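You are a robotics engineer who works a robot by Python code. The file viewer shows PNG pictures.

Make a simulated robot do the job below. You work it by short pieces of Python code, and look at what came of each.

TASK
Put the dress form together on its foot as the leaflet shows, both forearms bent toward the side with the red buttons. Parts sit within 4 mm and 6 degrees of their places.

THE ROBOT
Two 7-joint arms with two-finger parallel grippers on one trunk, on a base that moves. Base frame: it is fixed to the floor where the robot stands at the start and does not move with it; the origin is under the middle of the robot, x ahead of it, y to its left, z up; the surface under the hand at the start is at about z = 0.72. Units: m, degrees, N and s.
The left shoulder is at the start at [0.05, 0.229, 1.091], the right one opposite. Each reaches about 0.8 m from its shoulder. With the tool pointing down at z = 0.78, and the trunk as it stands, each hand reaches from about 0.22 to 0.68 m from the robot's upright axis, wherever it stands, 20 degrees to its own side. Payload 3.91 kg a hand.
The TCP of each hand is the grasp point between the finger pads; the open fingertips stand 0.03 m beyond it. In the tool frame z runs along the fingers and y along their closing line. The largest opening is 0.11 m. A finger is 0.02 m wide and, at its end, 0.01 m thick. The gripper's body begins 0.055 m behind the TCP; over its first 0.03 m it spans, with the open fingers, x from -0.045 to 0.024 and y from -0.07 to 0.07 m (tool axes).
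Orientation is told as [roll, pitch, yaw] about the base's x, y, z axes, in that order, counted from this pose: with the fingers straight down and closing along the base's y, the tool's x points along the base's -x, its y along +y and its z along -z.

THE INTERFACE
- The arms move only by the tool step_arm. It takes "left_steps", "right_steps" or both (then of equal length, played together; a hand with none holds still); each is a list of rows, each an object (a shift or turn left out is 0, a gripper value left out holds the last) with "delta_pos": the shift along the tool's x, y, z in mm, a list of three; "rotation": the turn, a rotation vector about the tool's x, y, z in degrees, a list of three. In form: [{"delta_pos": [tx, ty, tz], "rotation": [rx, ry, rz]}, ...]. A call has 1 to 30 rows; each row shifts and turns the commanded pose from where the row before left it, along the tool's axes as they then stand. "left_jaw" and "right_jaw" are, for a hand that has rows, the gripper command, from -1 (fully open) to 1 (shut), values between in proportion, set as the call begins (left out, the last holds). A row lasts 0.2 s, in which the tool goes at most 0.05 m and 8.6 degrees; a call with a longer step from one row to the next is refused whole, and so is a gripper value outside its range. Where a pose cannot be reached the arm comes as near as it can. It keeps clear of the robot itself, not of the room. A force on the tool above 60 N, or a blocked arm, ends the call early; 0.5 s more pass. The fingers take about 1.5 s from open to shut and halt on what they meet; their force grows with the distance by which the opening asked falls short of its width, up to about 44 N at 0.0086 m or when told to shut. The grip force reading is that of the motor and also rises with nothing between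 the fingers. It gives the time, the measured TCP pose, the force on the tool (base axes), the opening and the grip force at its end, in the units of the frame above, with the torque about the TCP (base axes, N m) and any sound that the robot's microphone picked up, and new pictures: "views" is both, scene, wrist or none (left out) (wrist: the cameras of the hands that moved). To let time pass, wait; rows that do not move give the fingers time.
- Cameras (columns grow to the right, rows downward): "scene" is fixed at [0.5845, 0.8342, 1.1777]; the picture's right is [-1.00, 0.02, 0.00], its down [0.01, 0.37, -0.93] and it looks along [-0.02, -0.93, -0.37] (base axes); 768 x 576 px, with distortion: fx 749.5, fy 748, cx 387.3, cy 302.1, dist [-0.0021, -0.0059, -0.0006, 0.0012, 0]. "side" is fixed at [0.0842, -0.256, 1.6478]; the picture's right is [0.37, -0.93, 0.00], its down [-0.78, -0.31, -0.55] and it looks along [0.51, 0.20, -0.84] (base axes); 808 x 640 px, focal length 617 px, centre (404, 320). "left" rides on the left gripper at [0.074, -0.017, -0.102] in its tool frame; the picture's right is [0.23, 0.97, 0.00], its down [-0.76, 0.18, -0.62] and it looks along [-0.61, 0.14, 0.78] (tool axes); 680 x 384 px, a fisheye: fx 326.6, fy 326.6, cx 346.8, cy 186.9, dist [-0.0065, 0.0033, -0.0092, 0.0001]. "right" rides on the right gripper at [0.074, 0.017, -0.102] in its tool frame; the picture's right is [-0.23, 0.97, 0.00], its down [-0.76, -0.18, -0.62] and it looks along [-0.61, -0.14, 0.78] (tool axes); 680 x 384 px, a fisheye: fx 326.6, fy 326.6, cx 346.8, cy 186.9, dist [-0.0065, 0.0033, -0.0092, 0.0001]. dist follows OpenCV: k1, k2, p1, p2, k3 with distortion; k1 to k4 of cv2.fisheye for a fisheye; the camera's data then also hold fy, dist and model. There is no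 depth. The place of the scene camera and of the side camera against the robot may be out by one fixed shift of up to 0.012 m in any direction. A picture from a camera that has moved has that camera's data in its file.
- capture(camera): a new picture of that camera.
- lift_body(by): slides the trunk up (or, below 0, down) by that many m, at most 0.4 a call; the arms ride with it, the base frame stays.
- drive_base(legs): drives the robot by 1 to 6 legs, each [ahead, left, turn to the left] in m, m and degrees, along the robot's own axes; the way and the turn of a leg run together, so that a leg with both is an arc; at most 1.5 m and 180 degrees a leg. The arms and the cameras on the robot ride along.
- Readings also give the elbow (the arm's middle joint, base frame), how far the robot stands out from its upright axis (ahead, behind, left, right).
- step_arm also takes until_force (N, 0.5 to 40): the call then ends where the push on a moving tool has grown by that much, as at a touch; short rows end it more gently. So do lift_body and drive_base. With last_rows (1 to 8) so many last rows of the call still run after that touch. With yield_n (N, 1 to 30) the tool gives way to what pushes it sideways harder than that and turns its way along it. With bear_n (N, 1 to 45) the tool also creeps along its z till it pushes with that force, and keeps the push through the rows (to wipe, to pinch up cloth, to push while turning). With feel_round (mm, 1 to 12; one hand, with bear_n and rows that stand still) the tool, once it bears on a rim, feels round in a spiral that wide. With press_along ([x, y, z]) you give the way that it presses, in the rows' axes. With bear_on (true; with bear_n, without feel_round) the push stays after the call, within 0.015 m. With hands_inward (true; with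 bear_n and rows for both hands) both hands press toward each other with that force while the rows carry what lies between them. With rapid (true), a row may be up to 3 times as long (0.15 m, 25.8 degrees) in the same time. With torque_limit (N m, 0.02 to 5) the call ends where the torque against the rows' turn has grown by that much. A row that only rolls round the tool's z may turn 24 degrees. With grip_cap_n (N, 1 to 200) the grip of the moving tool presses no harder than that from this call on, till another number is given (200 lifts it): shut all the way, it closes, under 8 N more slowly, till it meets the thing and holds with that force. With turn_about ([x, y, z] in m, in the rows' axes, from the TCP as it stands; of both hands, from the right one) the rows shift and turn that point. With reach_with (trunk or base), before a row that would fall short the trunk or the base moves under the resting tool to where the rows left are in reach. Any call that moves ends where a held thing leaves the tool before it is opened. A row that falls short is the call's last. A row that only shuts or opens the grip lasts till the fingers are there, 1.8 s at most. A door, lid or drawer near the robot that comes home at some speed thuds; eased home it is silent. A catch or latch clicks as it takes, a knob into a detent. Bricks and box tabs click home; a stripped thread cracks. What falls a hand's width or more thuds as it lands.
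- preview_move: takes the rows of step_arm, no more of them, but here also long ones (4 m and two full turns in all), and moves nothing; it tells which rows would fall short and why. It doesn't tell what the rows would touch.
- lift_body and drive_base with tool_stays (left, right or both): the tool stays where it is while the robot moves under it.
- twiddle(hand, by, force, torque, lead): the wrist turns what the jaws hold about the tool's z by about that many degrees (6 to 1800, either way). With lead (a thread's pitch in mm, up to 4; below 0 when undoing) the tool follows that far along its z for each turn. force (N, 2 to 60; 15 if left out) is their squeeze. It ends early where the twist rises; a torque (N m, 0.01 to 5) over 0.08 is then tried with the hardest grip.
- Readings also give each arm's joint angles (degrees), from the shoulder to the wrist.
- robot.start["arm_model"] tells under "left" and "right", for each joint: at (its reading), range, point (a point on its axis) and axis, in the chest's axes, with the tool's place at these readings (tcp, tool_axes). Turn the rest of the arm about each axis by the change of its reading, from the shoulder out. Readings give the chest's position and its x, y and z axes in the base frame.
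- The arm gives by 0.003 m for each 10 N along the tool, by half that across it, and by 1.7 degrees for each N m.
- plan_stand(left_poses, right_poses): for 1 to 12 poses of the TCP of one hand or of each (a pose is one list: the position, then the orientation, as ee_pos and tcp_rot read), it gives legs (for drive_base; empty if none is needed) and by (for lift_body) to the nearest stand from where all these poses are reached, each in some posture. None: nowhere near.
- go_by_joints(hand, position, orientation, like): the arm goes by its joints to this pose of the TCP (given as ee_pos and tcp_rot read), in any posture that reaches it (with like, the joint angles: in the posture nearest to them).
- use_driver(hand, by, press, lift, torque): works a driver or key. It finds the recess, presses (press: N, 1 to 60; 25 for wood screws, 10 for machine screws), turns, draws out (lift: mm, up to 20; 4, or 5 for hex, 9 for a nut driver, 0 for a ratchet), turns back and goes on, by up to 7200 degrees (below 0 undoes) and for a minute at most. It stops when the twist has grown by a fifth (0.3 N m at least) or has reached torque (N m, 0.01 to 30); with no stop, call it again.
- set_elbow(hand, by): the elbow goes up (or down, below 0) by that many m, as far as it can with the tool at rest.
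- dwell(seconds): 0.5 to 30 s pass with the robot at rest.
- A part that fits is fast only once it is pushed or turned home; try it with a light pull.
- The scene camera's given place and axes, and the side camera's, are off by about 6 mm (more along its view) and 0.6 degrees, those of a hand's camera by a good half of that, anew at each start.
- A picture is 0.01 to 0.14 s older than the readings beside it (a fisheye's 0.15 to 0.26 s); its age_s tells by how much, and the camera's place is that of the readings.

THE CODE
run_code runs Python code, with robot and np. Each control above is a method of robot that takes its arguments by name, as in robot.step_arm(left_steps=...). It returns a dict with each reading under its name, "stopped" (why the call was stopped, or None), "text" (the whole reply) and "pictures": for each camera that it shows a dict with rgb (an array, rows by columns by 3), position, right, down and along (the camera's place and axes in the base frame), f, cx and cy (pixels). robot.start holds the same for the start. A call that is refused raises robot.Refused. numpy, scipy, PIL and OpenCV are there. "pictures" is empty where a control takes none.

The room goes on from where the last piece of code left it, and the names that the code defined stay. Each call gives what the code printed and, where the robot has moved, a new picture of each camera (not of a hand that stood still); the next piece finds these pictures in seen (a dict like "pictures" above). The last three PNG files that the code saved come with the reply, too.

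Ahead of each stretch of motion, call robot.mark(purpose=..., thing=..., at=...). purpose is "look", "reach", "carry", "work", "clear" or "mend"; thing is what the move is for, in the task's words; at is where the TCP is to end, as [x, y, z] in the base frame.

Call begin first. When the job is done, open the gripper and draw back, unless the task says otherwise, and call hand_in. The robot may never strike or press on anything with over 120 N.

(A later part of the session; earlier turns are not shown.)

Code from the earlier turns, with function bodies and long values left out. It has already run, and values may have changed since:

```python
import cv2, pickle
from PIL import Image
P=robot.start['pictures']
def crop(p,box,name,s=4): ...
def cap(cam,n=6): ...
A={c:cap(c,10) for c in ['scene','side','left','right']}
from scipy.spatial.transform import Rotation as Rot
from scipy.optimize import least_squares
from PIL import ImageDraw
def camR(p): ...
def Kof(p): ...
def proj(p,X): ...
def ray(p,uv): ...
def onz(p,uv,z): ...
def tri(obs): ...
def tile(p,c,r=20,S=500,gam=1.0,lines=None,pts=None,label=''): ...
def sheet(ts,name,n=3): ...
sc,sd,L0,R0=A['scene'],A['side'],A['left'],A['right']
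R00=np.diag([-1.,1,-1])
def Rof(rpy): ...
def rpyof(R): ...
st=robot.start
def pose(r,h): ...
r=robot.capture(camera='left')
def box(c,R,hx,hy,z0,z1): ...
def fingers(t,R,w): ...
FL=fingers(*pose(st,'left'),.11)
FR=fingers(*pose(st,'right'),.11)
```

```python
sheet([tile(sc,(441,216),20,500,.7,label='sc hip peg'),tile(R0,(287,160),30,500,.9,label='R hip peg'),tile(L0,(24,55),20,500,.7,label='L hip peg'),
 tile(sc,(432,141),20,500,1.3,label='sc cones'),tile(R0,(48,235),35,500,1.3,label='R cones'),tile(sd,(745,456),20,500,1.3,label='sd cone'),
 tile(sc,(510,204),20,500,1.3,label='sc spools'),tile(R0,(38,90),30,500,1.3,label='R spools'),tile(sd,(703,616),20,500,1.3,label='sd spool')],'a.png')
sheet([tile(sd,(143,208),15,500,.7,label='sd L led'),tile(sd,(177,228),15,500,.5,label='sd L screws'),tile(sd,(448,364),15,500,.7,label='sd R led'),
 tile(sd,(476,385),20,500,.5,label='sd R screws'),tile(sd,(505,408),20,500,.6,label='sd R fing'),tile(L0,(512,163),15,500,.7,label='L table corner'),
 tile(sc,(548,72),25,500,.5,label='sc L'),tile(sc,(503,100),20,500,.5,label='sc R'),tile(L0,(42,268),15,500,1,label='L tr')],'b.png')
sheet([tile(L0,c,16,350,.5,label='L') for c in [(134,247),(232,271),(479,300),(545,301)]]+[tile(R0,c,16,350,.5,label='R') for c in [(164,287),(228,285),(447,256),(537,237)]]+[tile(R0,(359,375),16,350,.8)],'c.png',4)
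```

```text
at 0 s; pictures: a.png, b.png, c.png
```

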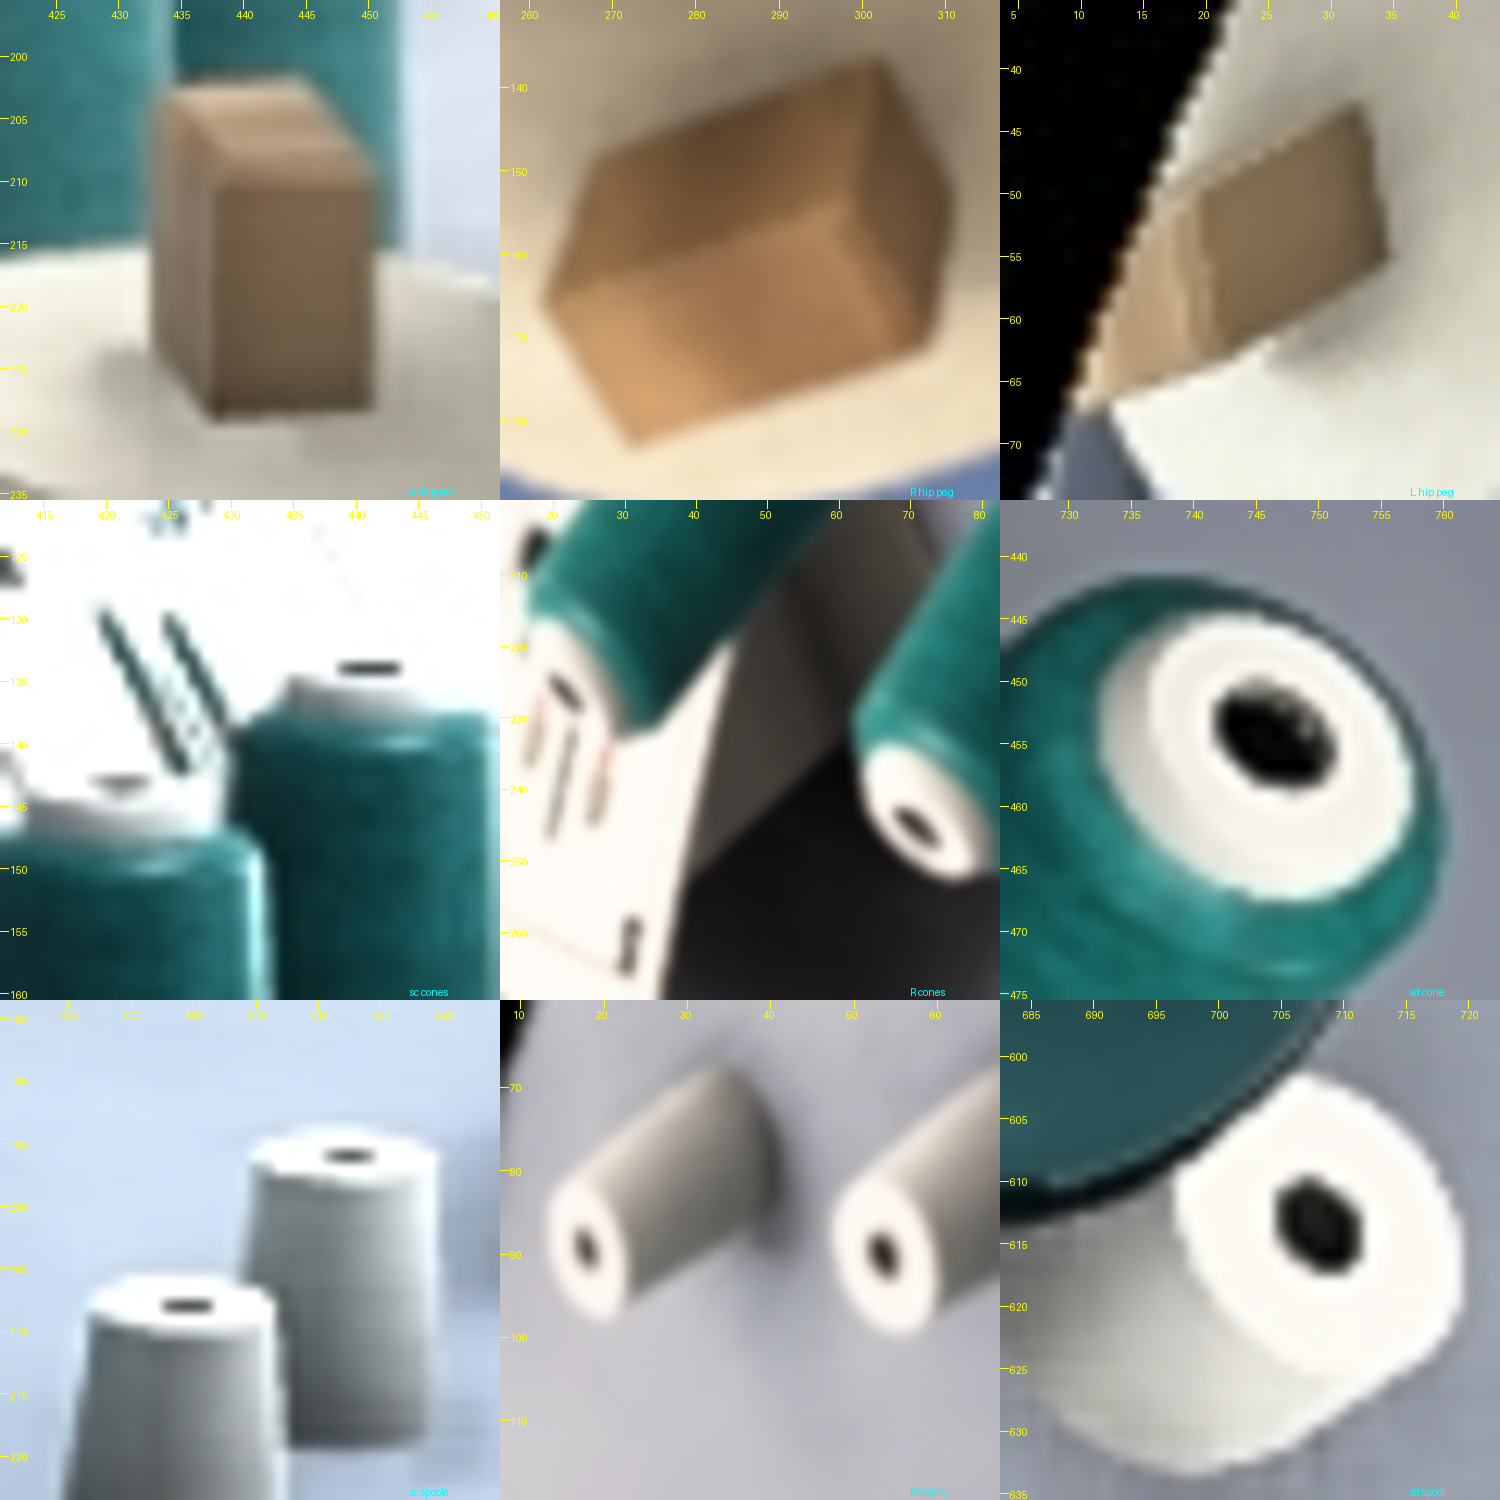

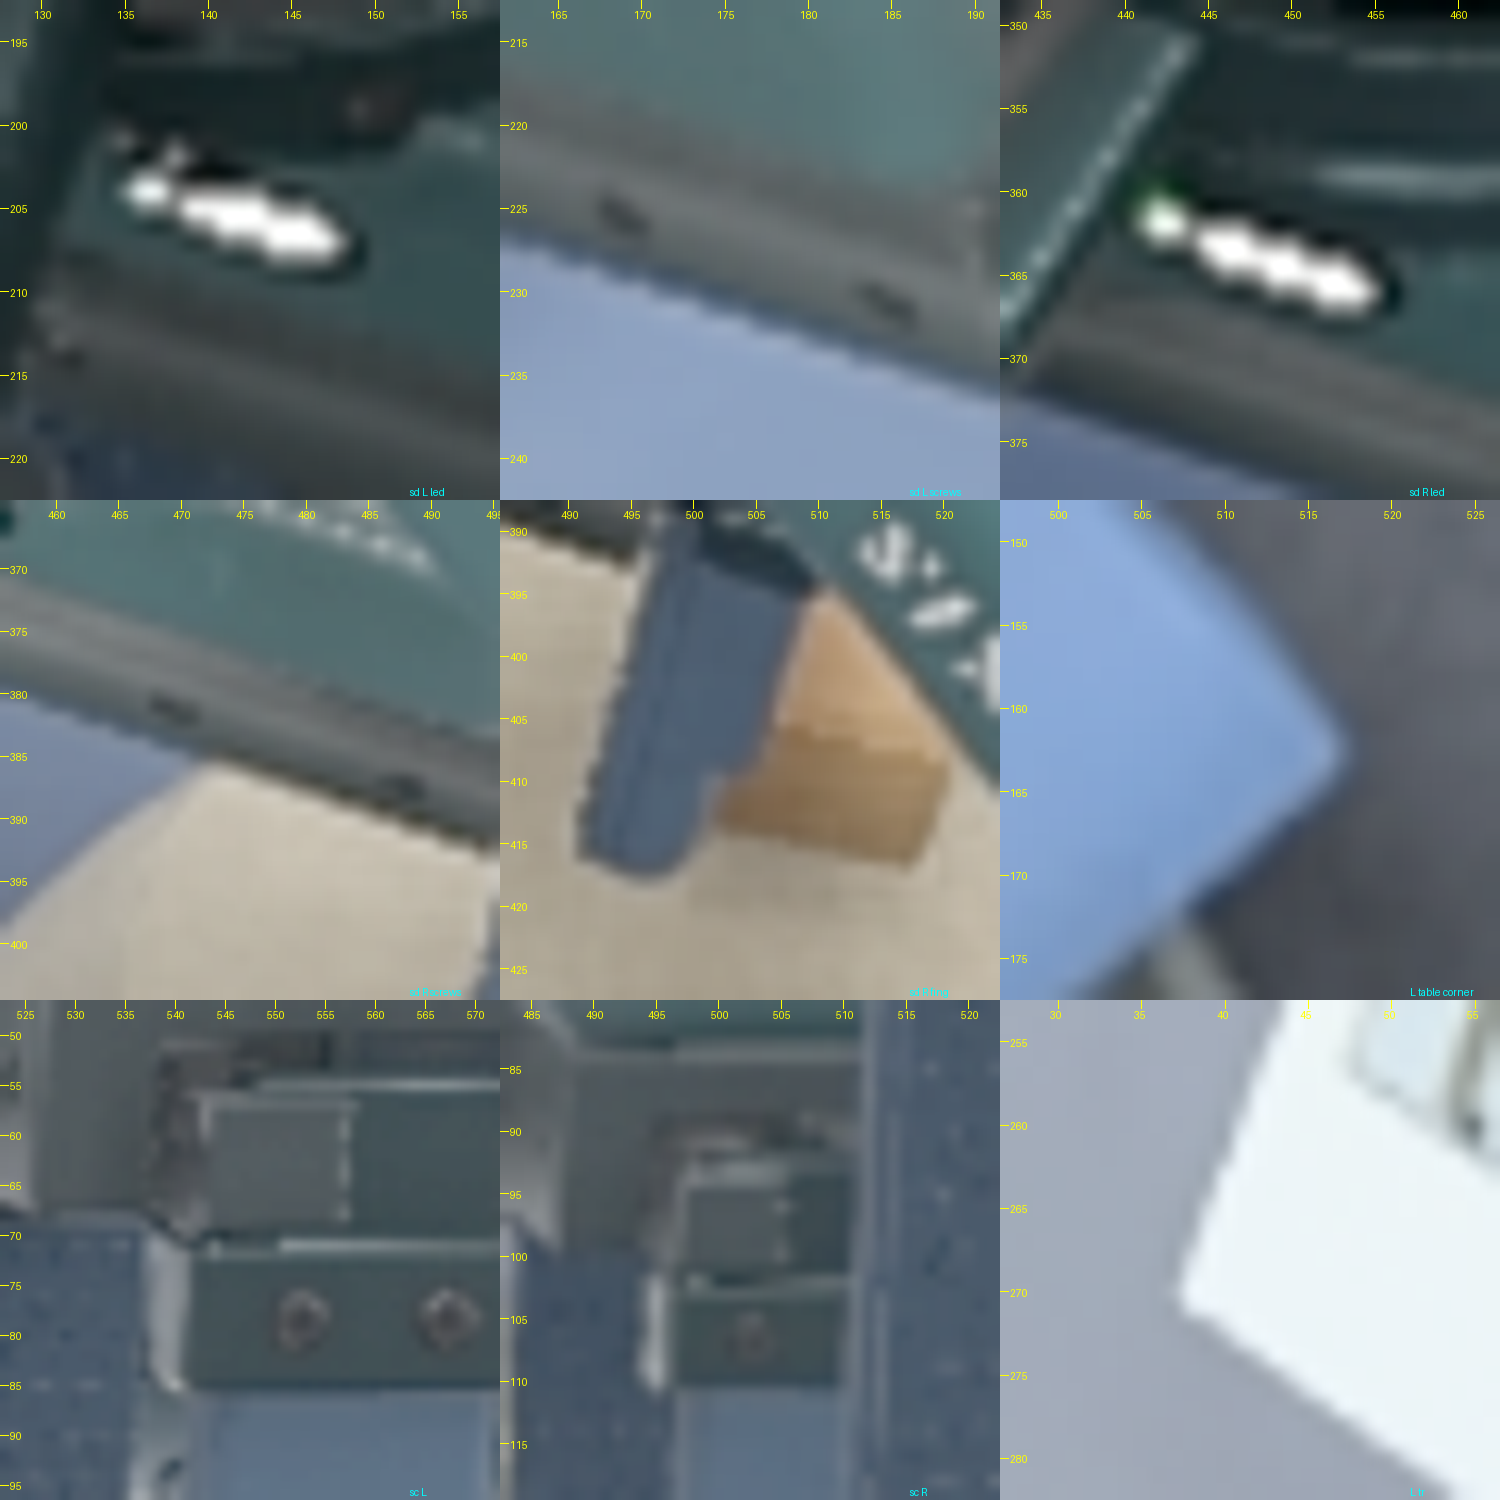

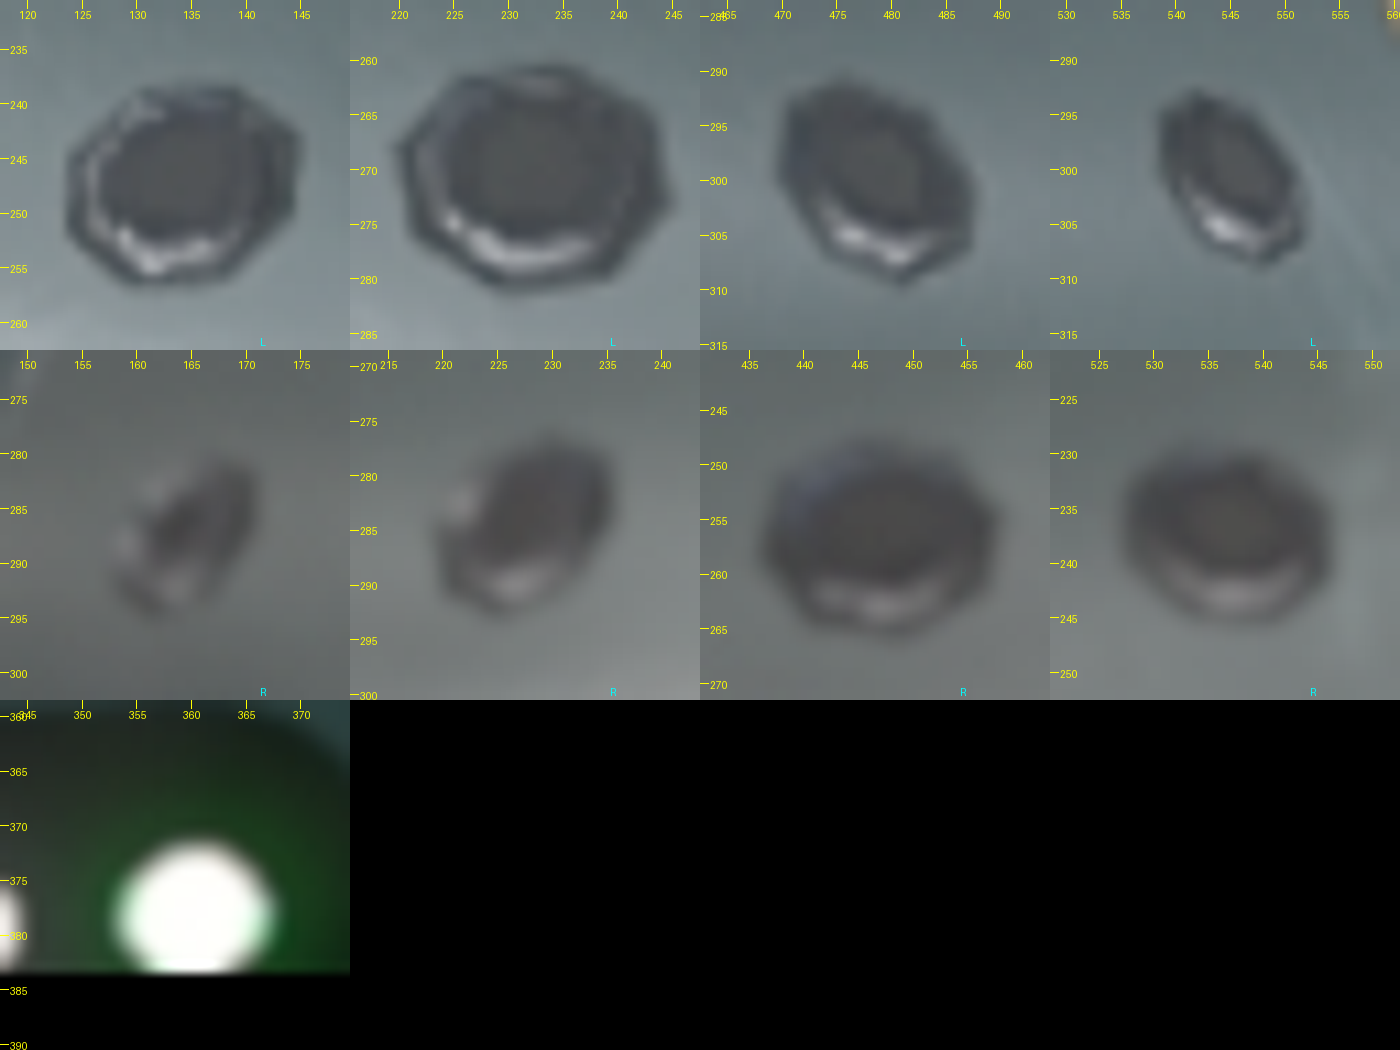

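```python
def orth(M):
    U,S,Vt=np.linalg.svd(np.array(M,float)); return U@Vt
def rv(v): return Rot.from_rotvec(np.radians(v)).as_matrix()
def Rz(a): return rv([0,0,a])
HC={'left':(np.array([.074,-.017,-.102]),orth([[.2262,.9741,0],[-.7617,.1768,-.6235],[-.6072,.1415,.7818]])),
    'right':(np.array([.074,.017,-.102]),orth([[-.2262,.9741,0],[-.7617,-.1768,-.6235],[-.6072,-.1415,.7818]]))}
PAR={};VAL={};OBS=[];SH={}
def par(n,v,s):
    v=np.atleast_1d(np.array(v,float)); PAR[n]=(v,np.ones(len(v))*np.array(s,float)); VAL[n]=v.copy()
par('shift',[0,0,0],.008)
for c in ['scene','side']: par(c+'_t',[0,0,0],.006); par(c+'_r',[0,0,0],.6); par(c+'_f',[1],.002)
for c in ['left','right']: par(c+'_t',[0,0,0],.003); par(c+'_r',[0,0,0],.35); par(c+'_f',[1],.002)
def shot(n,r,pics,moved=('left','right'),prev=None):
    S={'pics':pics,'hand':{},'w':{}}
    for h in ['left','right']:
        S['w'][h]=r[h+'_width']
        t,R=pose(r,h)
        if h in pics:
            p=pics[h]; R2=camR(p).T@HC[h][1]; t2=p['position']-R2@HC[h][0]
            t=(t+t2)/2; R=orth(R+R2)
        par(f'{n}_{h}',np.zeros(6),[.0006]*3+[.08]*3); S['hand'][h]=(t,R,f'{n}_{h}')
    SH[n]=S
def hp(V,n,h):
    key=('hp',n,h)
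    if key in V: return V[key]
    t,R,k=SH[n]['hand'][h]; e=V[k]; o=(t+e[:3],rv(e[3:])@R)
    if V is not VAL: V[key]=o
    return o
def handcam(V,c,t,R,p):
    p=dict(p); M=HC[c][1]@rv(V[c+'_r']).T@R.T; p['position']=t+R@(HC[c][0]+V[c+'_t'])
    p['right'],p['down'],p['along']=M; k=V[c+'_f'][0]; p['fy']=p.get('fy',p['f'])*k; p['f']=p['f']*k; return p
def fixcam(V,c,p):
    p=dict(p); M=camR(A[c])@rv(V[c+'_r']).T; p['position']=A[c]['position']+V['shift']+V[c+'_t']
    p['right'],p['down'],p['along']=M; k=V[c+'_f'][0]; p['fy']=p.get('fy',p['f'])*k; p['f']=p['f']*k; return p
def cam(V,n,c):
    key=('cam',n,c)
    if key in V: return V[key]
    p=SH[n]['pics'][c]
    o=handcam(V,c,*hp(V,n,c),p) if c in HC else fixcam(V,c,p)
    if V is not VAL: V[key]=o
    return o
def ob(n,c,fn,uv,s=.5,name=''): OBS.append((n,c,fn,np.array(uv,float),s,name))
def lm(name,lst,s=.5):
    if name not in PAR:
        X,_=tri([(cam(VAL,o[0],o[1]),o[2]) for o in lst]); par(name,X,.1)
    for o in lst: ob(o[0],o[1],lambda V,name=name:V[name],o[2],o[3] if len(o)>3 else s,name)
def tp(n,c,h,fn,uv,s=.5,name=''):
    def g(V):
        t,R=hp(V,n,h); return t+R@np.array(fn(V),float)
    ob(n,c,g,uv,s,h+name)
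EXTRA={}
def solve(show=1.5,only=None):
    ks=[k for k in PAR if only is None or only(k)]; idx=np.cumsum([0]+[len(PAR[k][0]) for k in ks])
    x0=np.concatenate([(VAL[k]-PAR[k][0])/PAR[k][1] for k in ks])
    def un(x):
        V=dict(VAL); V.update({k:PAR[k][0]+x[idx[i]:idx[i+1]]*PAR[k][1] for i,k in enumerate(ks)}); return V
    def rob(e): return np.sign(e)*np.sqrt(2*4*(np.sqrt(1+e*e/4)-1))
    def f(x):
        V=un(x); G={}
        for o in OBS: G.setdefault((o[0],o[1]),[]).append(o)
        out=[x]
        for (n,c),os in G.items():
            q=proj(cam(V,n,c),[o[2](V) for o in os])
            out.append(rob(((q-np.array([o[3] for o in os]))/np.array([np.ones(2)*o[4] for o in os])).ravel()))
        for e in EXTRA.values(): out.append(rob(np.ravel(e(V))))
        return np.concatenate(out)
    s=least_squares(f,x0,max_nfev=25,x_scale='jac',diff_step=None,ftol=1e-5); V=un(s.x); VAL.update({k:V[k] for k in ks})
    C=np.linalg.inv(s.jac.T@s.jac); global SD; SD={k:np.sqrt(np.diag(C))[idx[i]:idx[i+1]]*PAR[k][1] for i,k in enumerate(ks)}
    print('cost',s.cost*2,'n',len(s.fun)-len(x0))
    for o in OBS:
        e=proj(cam(VAL,o[0],o[1]),o[2](VAL))[0]-o[3]
        if np.max(np.abs(e/o[4]))>show: print(' res',o[0],o[1],o[5],e.round(1))
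shot('s0',st,A)
S_,D_,L_,R_=[(lambda c:(lambda u,v,*s:('s0',c,(u,v))+s))(c) for c in ['scene','side','left','right']]
lm('but1',[S_(295.5,211.2),D_(590.6,298.9),L_(31.4,173)])
lm('but2',[S_(294.5,242.5),D_(570,310.3),L_(52.4,160.8)])
lm('slotN',[S_(340.2,185.9),D_(614.7,332.9)])
lm('slotF',[S_(261,184.9,1.),L_(18.4,203.2)])
lm('knob',[S_(298,137.2),D_(643.2,268.3)],.8)
lm('lbl',[S_(143.5,465.4),D_(326.9,212.9),L_(307.8,227.2)],.7)
lm('lbr',[S_(328.2,319),R_(393.5,193.3),L_(119,120.7)],.7)
lm('ltr',[S_(232.7,135.3),D_(566,190.6),L_(37.3,270.8)],.8)
lm('tcorner',[D_(119,250.7),L_(517.5,162.7)],1.)
lm('cone1',[S_(421,143.1),R_(71,245.5),D_(746.4,454.3)])
lm('cone2',[S_(441,134),R_(21.6,226.6)])
lm('spool1',[S_(504.5,208),R_(53.6,90.1),D_(708,613.6)])
lm('spool2',[S_(517.4,196),R_(17.9,89.4)])
par('screw',[.024,.03,.05,-.062],[.001,.01,.01,.01]); par('led',[.024,.005,-.09],.02); par('tip',[.01,.03,0],[.0005,.002,.0005])
def scr(i): return lambda V:[V['screw'][0],[-V['screw'][2],-V['screw'][1],V['screw'][1],V['screw'][2]][i],V['screw'][3]]
led=lambda V:V['led']
def tipc(sx,sy,w=.11): return lambda V:[sx*V['tip'][0],sy*(w/2+V['tip'][2]),V['tip'][1]]
for i,uv in enumerate([(134.2,247.4),(232.2,270.8),(478.5,300.0),(545.1,300.8)]): tp('s0','left','left',scr(i),uv,.5,'screw')
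for i,uv in enumerate([(164.4,287.7),(227.5,284.5),(447.0,256.7),(536.7,237.2)]): tp('s0','right','right',scr(i),uv,.5,'screw')
tp('s0','right','right',led,(360.3,378.2),1.5,'led');tp('s0','side','left',led,(136.4,203.9),.5,'led');tp('s0','side','right',led,(442.3,361.8),.5,'led')
for h,i,uv in [('left',1,(168.8,225.5)),('left',0,(184.7,230.7)),('right',1,(469.3,381.4)),('right',0,(487.2,387.4))]: tp('s0','side',h,scr(i),uv,.5,'screw')
for c,h,sx,sy,uv,s in [('left','left',1,-1,(224.5,98.5),1),('left','left',1,1,(461.3,147),1),('left','left',-1,1,(446.3,177),1),
  ('right','right',1,-1,(237.5,147.5),1),('right','right',-1,-1,(251,177.5),1),('right','right',1,1,(462.7,101),1),('right','right',-1,1,(464.7,137),1),
  ('scene','left',1,-1,(531.3,150.7),.5),('scene','right',-1,-1,(481.5,150),.6),('scene','left',-1,1,(535.3,177.8),1),('scene','right',-1,1,(494.3,166.8),1),
  ('side','right',1,-1,(490.5,416.2),.7),('side','left',1,1,(143.5,249.7),1.5)]:
    tp('s0',c,h,tipc(sx,sy),uv,s,f'tip{sx}{sy}')
# rigid things: x,y,z,yaw ; dims
def op(k,fn): return lambda V:V[k][:3]+Rz(V[k][3])@np.array(fn(V),float)
par('hip0',[.475,-.25,.86,-10],[.05,.05,.05,20]); par('hpeg',[.009,.015,.028,.002],[.005,.005,.01,.001])
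def pg(d,sx,sy,lv):
    def f(V):
        a,b,hh,ch=V[d]
        return [sx*(a-(ch if lv==2 else 0)),sy*(b-(ch if lv==2 else 0)),[0,hh-ch,hh][lv]]
    return f
for c,sx,sy,lv,uv,s in [('scene',1,1,0,(437.3,229.3),.5),('scene',-1,1,0,(450.5,228.3),.5),('scene',1,1,1,(437.7,210.3),.5),('scene',-1,1,1,(450.7,209.7),.6),('scene',-1,-1,2,(444.3,201.6),.7),('scene',1,-1,0,(432.5,223),.8),
   ('right',-1,1,0,(302.2,136),.8),('right',-1,-1,0,(267.8,148.3),.8),('right',1,1,0,(311.3,153.5),1),('right',1,-1,1,(272.3,184),1.2),('right',-1,-1,1,(261,165.5),1),('right',1,1,1,(308.7,171.5),1),
   ('left',-1,1,0,(32.7,42.5),.6),('left',1,1,0,(35,55.3),.6),('side',-1,-1,0,(517.5,417.2),.6)]:
    ob('s0',c,op('hip0',pg('hpeg',sx,sy,lv)),uv,s,f'hpeg{sx}{sy}{lv}')
par('foot',[.61,.044,.80,-20],[.05,.05,.05,20]); par('fpeg',[.007,.013,.035,.002],[.005,.005,.01,.001])
for c,sx,sy,lv,uv,s in [('scene',-1,1,0,(346.5,349.2),.6),('scene',1,1,0,(334.3,347.7),.6),('scene',-1,1,1,(346.5,323.7),.6),('scene',-1,-1,1,(355.6,315.3),.6),('scene',-1,-1,0,(355.8,340.3),.8),('scene',1,-1,2,(343.7,311.3),.8),('scene',-1,-1,2,(353.5,312.8),.8),('scene',-1,1,2,(345.2,320.3),.8),
   ('side',-1,-1,0,(352.3,298.7),.7),('side',-1,-1,1,(351.2,288.4),.8),('side',1,-1,1,(358.7,282.7),.8),('side',1,1,2,(347.7,273.7),.8),('side',-1,1,1,(340.4,279.5),1),
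   ('left',1,1,2,(219.5,164.2),.8),('left',-1,1,1,(225.3,154.6),.8),('left',-1,1,0,(231.3,142.3),1)]:
    ob('s0',c,op('foot',pg('fpeg',sx,sy,lv)),uv,s,f'fpeg{sx}{sy}{lv}')
lm('Bp1',[S_(426,479.3),D_(192.3,279.7),L_(427,131.3)],.8)
lm('Bp2',[S_(434.6,465.2),D_(198.8,286.8),L_(415.6,122.2)],.8)
lm('Ap1',[S_(522,329.6),D_(313,403.7)],.8)
lm('Ap2',[S_(504.3,327.4),D_(323.8,395),R_(539,35.5)],.8)
import time; t0=time.time(); solve(); print(time.time()-t0)
for k in PAR: print(k,VAL[k],SD[k])
```

```text
cost 44.079960036280866 n 206
1.3352689743041992
shift [ 0.0018 -0.0031 -0.0042] [0.004  0.0041 0.0041]
scene_t [-0.0003 -0.0008 -0.0047] [0.004  0.0044 0.004 ]
scene_r [ 0.8405 -0.1815  0.2953] [0.1098 0.2041 0.1023]
scene_f [1.0004] [0.0019]
side_t [ 0.0013 -0.0009  0.0023] [0.0041 0.0041 0.0041]
side_r [-0.0099  0.2108 -0.1221] [0.1291 0.1932 0.1076]
side_f [0.9999] [0.0019]
left_t [-0.0008  0.0019  0.0038] [0.0006 0.0002 0.0015]
left_r [-0.0257 -0.1813  0.1516] [0.0822 0.1908 0.1068]
left_f [1.] [0.0015]
right_t [ 0.0035 -0.0006 -0.0035] [0.0006 0.0002 0.0015]
right_r [ 0.0986 -0.0151 -0.1283] [0.0894 0.1992 0.1096]
right_f [0.9995] [0.0017]
s0_left [ 0.     -0.0002 -0.      0.0221 -0.0028 -0.0119] [0.0005 0.0006 0.0005 0.0713 0.0759 0.0732]
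s0_right [-0.0001  0.0002  0.     -0.0256 -0.0045  0.0133] [0.0005 0.0006 0.0005 0.0728 0.076  0.0742]
but1 [ 0.7104 -0.3309  0.8484] [0.0014 0.0015 0.0022]
but2 [ 0.7118 -0.3082  0.8031] [0.0015 0.0015 0.0023]
slotN [ 0.6402 -0.3737  0.8783] [0.0013 0.0015 0.0021]
slotF [ 0.7703 -0.3836  0.8786] [0.0025 0.0041 0.0028]
knob [ 0.7054 -0.3791  0.9565] [0.0017 0.0017 0.0023]
lbl [0.8202 0.1919 0.7298] [0.0021 0.0014 0.0028]
lbr [ 0.6541 -0.1745  0.7286] [0.0015 0.0014 0.0024]
ltr [ 0.7847 -0.2436  0.9838] [0.0017 0.0015 0.0023]
tcorner [0.5712 0.4931 0.7622] [0.0247 0.0398 0.0474]
cone1 [ 0.4976 -0.5541  0.9133] [0.0012 0.0018 0.002 ]
cone2 [ 0.4522 -0.6557  0.9125] [0.0014 0.0047 0.0023]
spool1 [ 0.3326 -0.5785  0.7827] [0.0013 0.002  0.0023]
spool2 [ 0.2914 -0.6677  0.7834] [0.0018 0.0052 0.0031]
screw [ 0.0233  0.0249  0.0454 -0.0646] [0.0005 0.0002 0.0004 0.0015]
led [ 0.0245  0.0065 -0.0883] [0.0008 0.0002 0.0015]
tip [0.0097 0.0295 0.0007] [0.0002 0.0015 0.0003]
hip0 [ 0.4842 -0.2594  0.8439  7.5642] [0.0008 0.0009 0.0018 0.8386]
hpeg [0.0099 0.0177 0.0315 0.0026] [0.0003 0.0003 0.0009 0.0008]
foot [  0.6204   0.0461   0.7936 -22.2261] [0.0011 0.0009 0.0021 1.1963]
fpeg [0.0082 0.0133 0.0345 0.0022] [0.0003 0.0004 0.0007 0.0004]
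Bp1 [0.5447 0.3102 0.7939] [0.0013 0.0013 0.0022]
Bp2 [0.5359 0.2911 0.7944] [0.0012 0.0013 0.0022]
Ap1 [0.4096 0.0145 0.7947] [0.0012 0.0013 0.002 ]
Ap2 [0.4293 0.0058 0.7938] [0.001  0.0011 0.0019]
at 0 s; pictures: none, as the robot has not moved
```

```python
C={c:cam(VAL,'s0',c) for c in A}
def ell(c,a,b=None,yaw=0,n=48,R=None):
    b=a if b is None else b; t=np.linspace(0,2*np.pi,n+1)
    return np.array(c)+np.c_[a*np.cos(t),b*np.sin(t),0*t]@(Rz(yaw) if R is None else R).T
def ortho(p,z,x0,x1,y0,y1,res=.0005):
    xs=np.arange(x1,x0,-res); ys=np.arange(y1,y0,-res)
    X,Y=np.meshgrid(xs,ys,indexing='ij'); q=proj(p,np.c_[X.ravel(),Y.ravel(),np.full(X.size,z)]).astype(np.float32)
    im=Image.fromarray(cv2.remap(p['rgb'],q[:,0].reshape(X.shape),q[:,1].reshape(X.shape),cv2.INTER_CUBIC))
    d=ImageDraw.Draw(im); stp=.05 if res>=.0003 else .01
    for x in np.arange(np.ceil(x0/stp)*stp,x1,stp): r=(x1-x)/res; d.line([(0,r),(10,r)],fill='yellow'); d.text((12,r-5),f'{x:.2f}',fill='yellow')
    for y in np.arange(np.ceil(y0/stp)*stp,y1,stp): r=(y1-y)/res; d.line([(r,0),(r,10)],fill='yellow'); d.text((r-10,12),f'{y:.2f}',fill='yellow')
    return im
sheet([ortho(C[c],.74,.38,.84,-.08,.38,.46/700) for c in ['side','left','scene','right']],'a.png',2)
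f=VAL['foot'];hh=VAL['hip0']
LF=[ell([f[0],f[1],.722],.085),ell([f[0],f[1],.728],.085),ell(f[:3],.032)]+box(f[:3],Rz(f[3]),.0082,.0133,0,.0345)
LH=[ell(hh[:3],.045,.06,hh[3]),ell([hh[0],hh[1],.722],.06,.082,hh[3])]+box(hh[:3],Rz(hh[3]),.01,.0177,0,.0315)
tc=(VAL['slotN']+VAL['slotF'])/2; d=VAL['slotF']-VAL['slotN']; ty=np.degrees(np.arctan2(d[1],d[0])); print(tc,ty,np.linalg.norm(d))
print(np.degrees(np.arctan2(*(VAL['but2']-tc)[[1,0]])))
LT=[ell(tc,.087,.028,ty),ell([tc[0],tc[1],.722],.06,.045,ty),ell([tc[0],tc[1],.9565],.015),ell([tc[0],tc[1],.94],.015),ell([tc[0],tc[1],.925],.026),ell([tc[0],tc[1],.895],.025)]
sheet([tile(C['scene'],(347,375),80,500,.7,LF),tile(C['side'],(353,315),55,500,.7,LF),tile(C['left'],(238,115),60,500,.7,LF),
tile(C['scene'],(441,262),70,500,.8,LH),tile(C['side'],(498,430),65,500,.8,LH),tile(C['right'],(302,120),85,500,.8,LH),
tile(C['scene'],(298,210),85,500,.8,LT),tile(C['side'],(612,320),70,500,.8,LT),tile(C['left'],(40,160),60,500,.8,LT)],'b.png')
```

```text
[ 0.7053 -0.3786  0.8785] -4.384701784912249 0.13055852484950256
84.69578804716119
at 0 s; pictures: a.png, b.png
```

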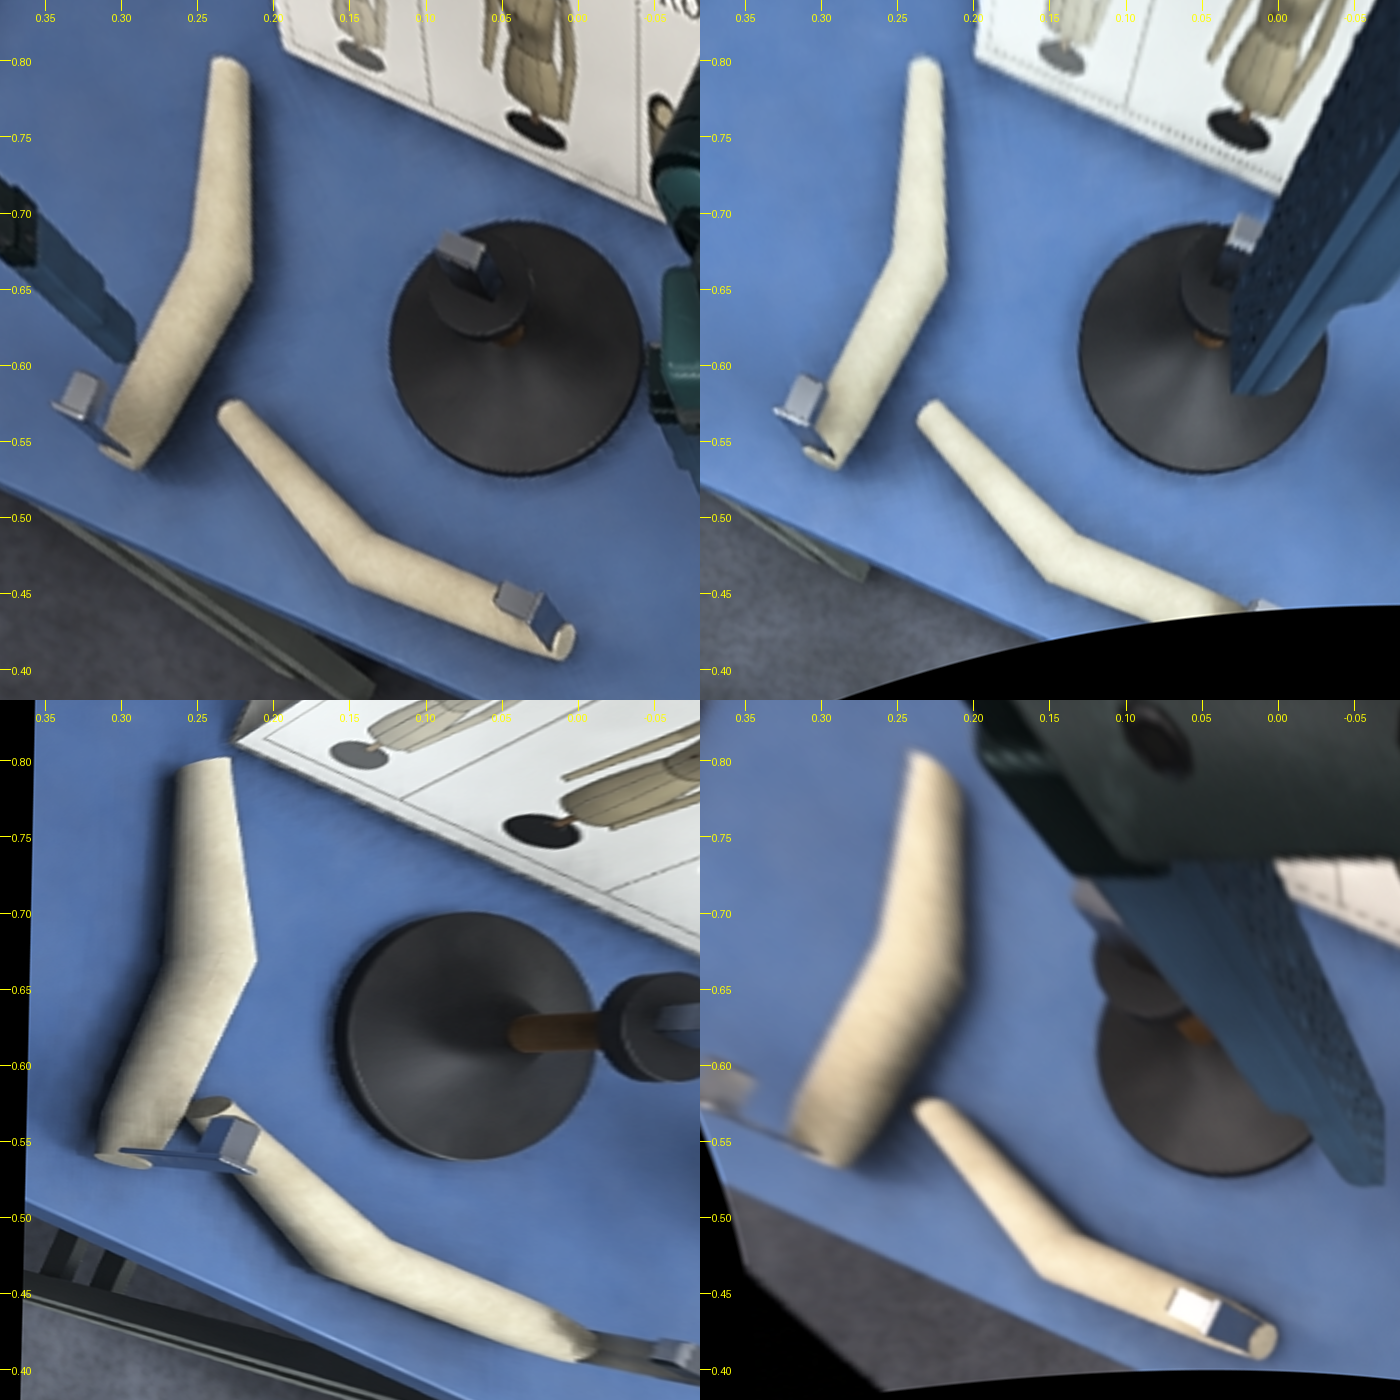

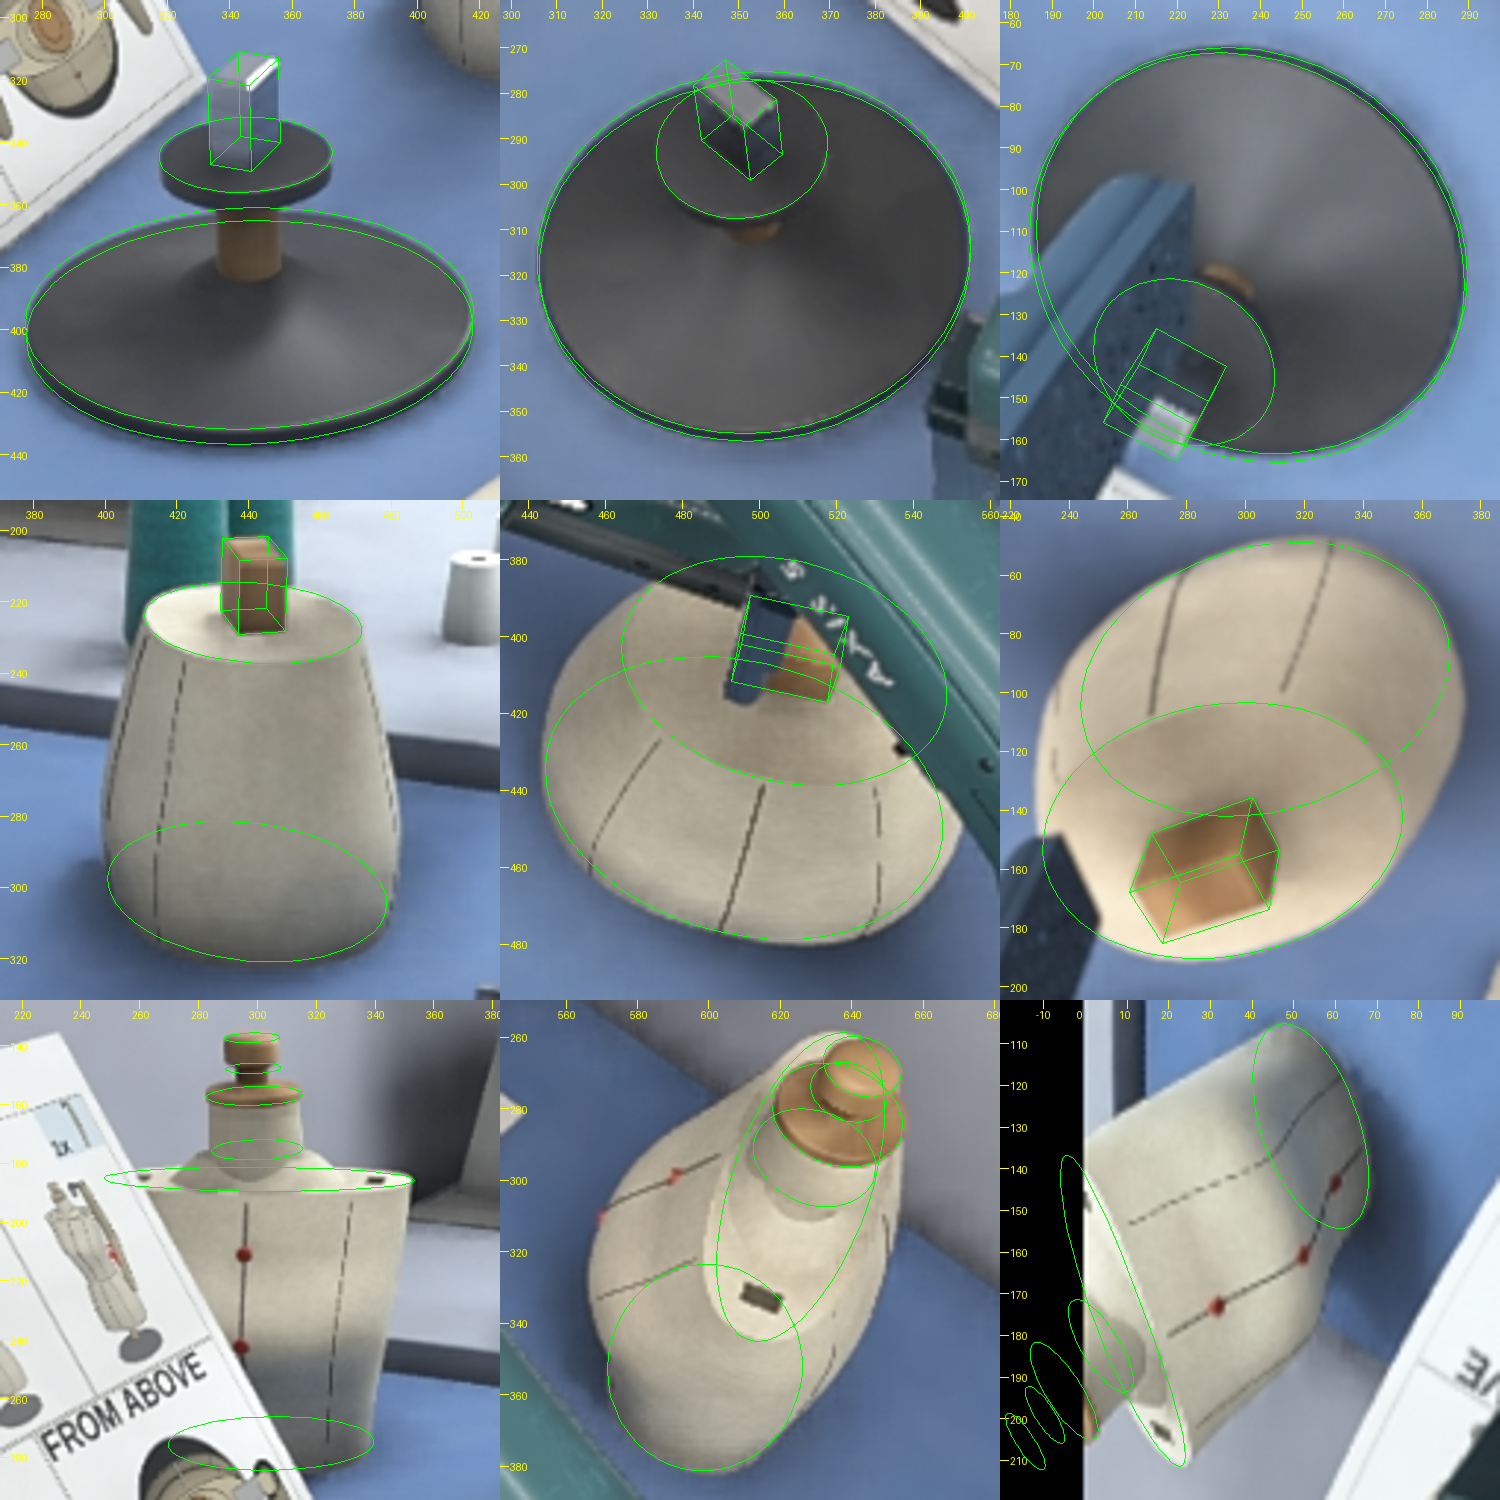

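```python
print('edge',onz(C['scene'],[(476,570),(603,287),(540,425)],.722), onz(C['side'],[(121,250),(462,620),(722,364)],.722))
for y in [0,.05,.1]:
    for uv in [(608,490),(625,460),(680,440),(715,390),(760,345)]:
        d=ray(C['scene'],uv); p=C['scene']['position']; print(y,uv,p+d*(y-p[1])/d[1])
def Rfrom(z,x):
    z=np.array(z,float);z/=np.linalg.norm(z);x=np.array(x,float);x=x-z*(x@z);x/=np.linalg.norm(x);return np.c_[x,np.cross(z,x),z]
def u2(a): return np.array([np.cos(np.radians(a)),np.sin(np.radians(a)),0])
Z=np.array([0,0,1.]); a=np.radians(25)
lat=u2(67.8); fc=np.array([.6204,.0461,0])
def P6(t,R): return [float(v) for v in list(t)+list(rpyof(R))]
RA0=Rfrom(u2(66.5)*np.cos(a)-Z*np.sin(a),Z); RB0=Rfrom(u2(-27)*np.cos(a)-Z*np.sin(a),Z)
RA1=Rfrom(-lat*np.sin(a)-Z*np.cos(a),-lat); RB1=Rfrom(lat*np.sin(a)-Z*np.cos(a),lat)
RP=[[.484,-.259,.877,0,0,7.6],[.62,.046,.949,0,0,-22],[.705,-.379,.96,0,0,60],[.62,.046,1.2,0,0,-47],P6([.42,.01,.748],RA0),P6(fc-lat*.105+Z*1.11,RA1)]
LP=[P6([.54,.30,.748],RB0),P6(fc+lat*.105+Z*1.11,RB1)]
print(robot.plan_stand(left_poses=LP,right_poses=RP)['text'])
print(robot.plan_stand(right_poses=RP[:4])['text'])
sheet([tile(sc,(545,90),95,1000,.55)],'a.png')
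sheet([tile(sc,(620,430),148,1000,.6)],'b.png')
sheet([tile(sd,(150,170),110,800,.6),tile(sd,(480,335),110,800,.6)],'c.png')
```

```text
edge [[ 0.5035  0.3381  0.722 ]
 [ 0.2116 -0.3081  0.722 ]
 [ 0.4028  0.1124  0.722 ]] [[ 0.5955  0.5246  0.722 ]
 [ 0.2207 -0.2912  0.722 ]
 [ 0.757  -0.5789  0.722 ]]
0 (608, 490) [ 0.2746 -0.      0.5488]
0 (625, 460) [0.2572 0.     0.5964]
0 (680, 440) [0.1885 0.     0.6264]
0 (715, 390) [0.1546 0.     0.7004]
0 (760, 345) [0.1088 0.     0.7633]
0.05 (608, 490) [0.2933 0.05   0.5861]
0.05 (625, 460) [0.277  0.05   0.6309]
0.05 (680, 440) [0.2124 0.05   0.659 ]
0.05 (715, 390) [0.1806 0.05   0.7286]
0.05 (760, 345) [0.1376 0.05   0.7878]
0.1 (608, 490) [0.3121 0.1    0.6234]
0.1 (625, 460) [0.2968 0.1    0.6654]
0.1 (680, 440) [0.2364 0.1    0.6917]
0.1 (715, 390) [0.2066 0.1    0.7568]
0.1 (760, 345) [0.1663 0.1    0.8122]
legs: None
by: None
legs: [[0.075, 0.0, 0.0], [0.0, 0.0, 60.0]]
by: 0.0
at 0 s; pictures: scene, side, a.png, b.png, c.png
```

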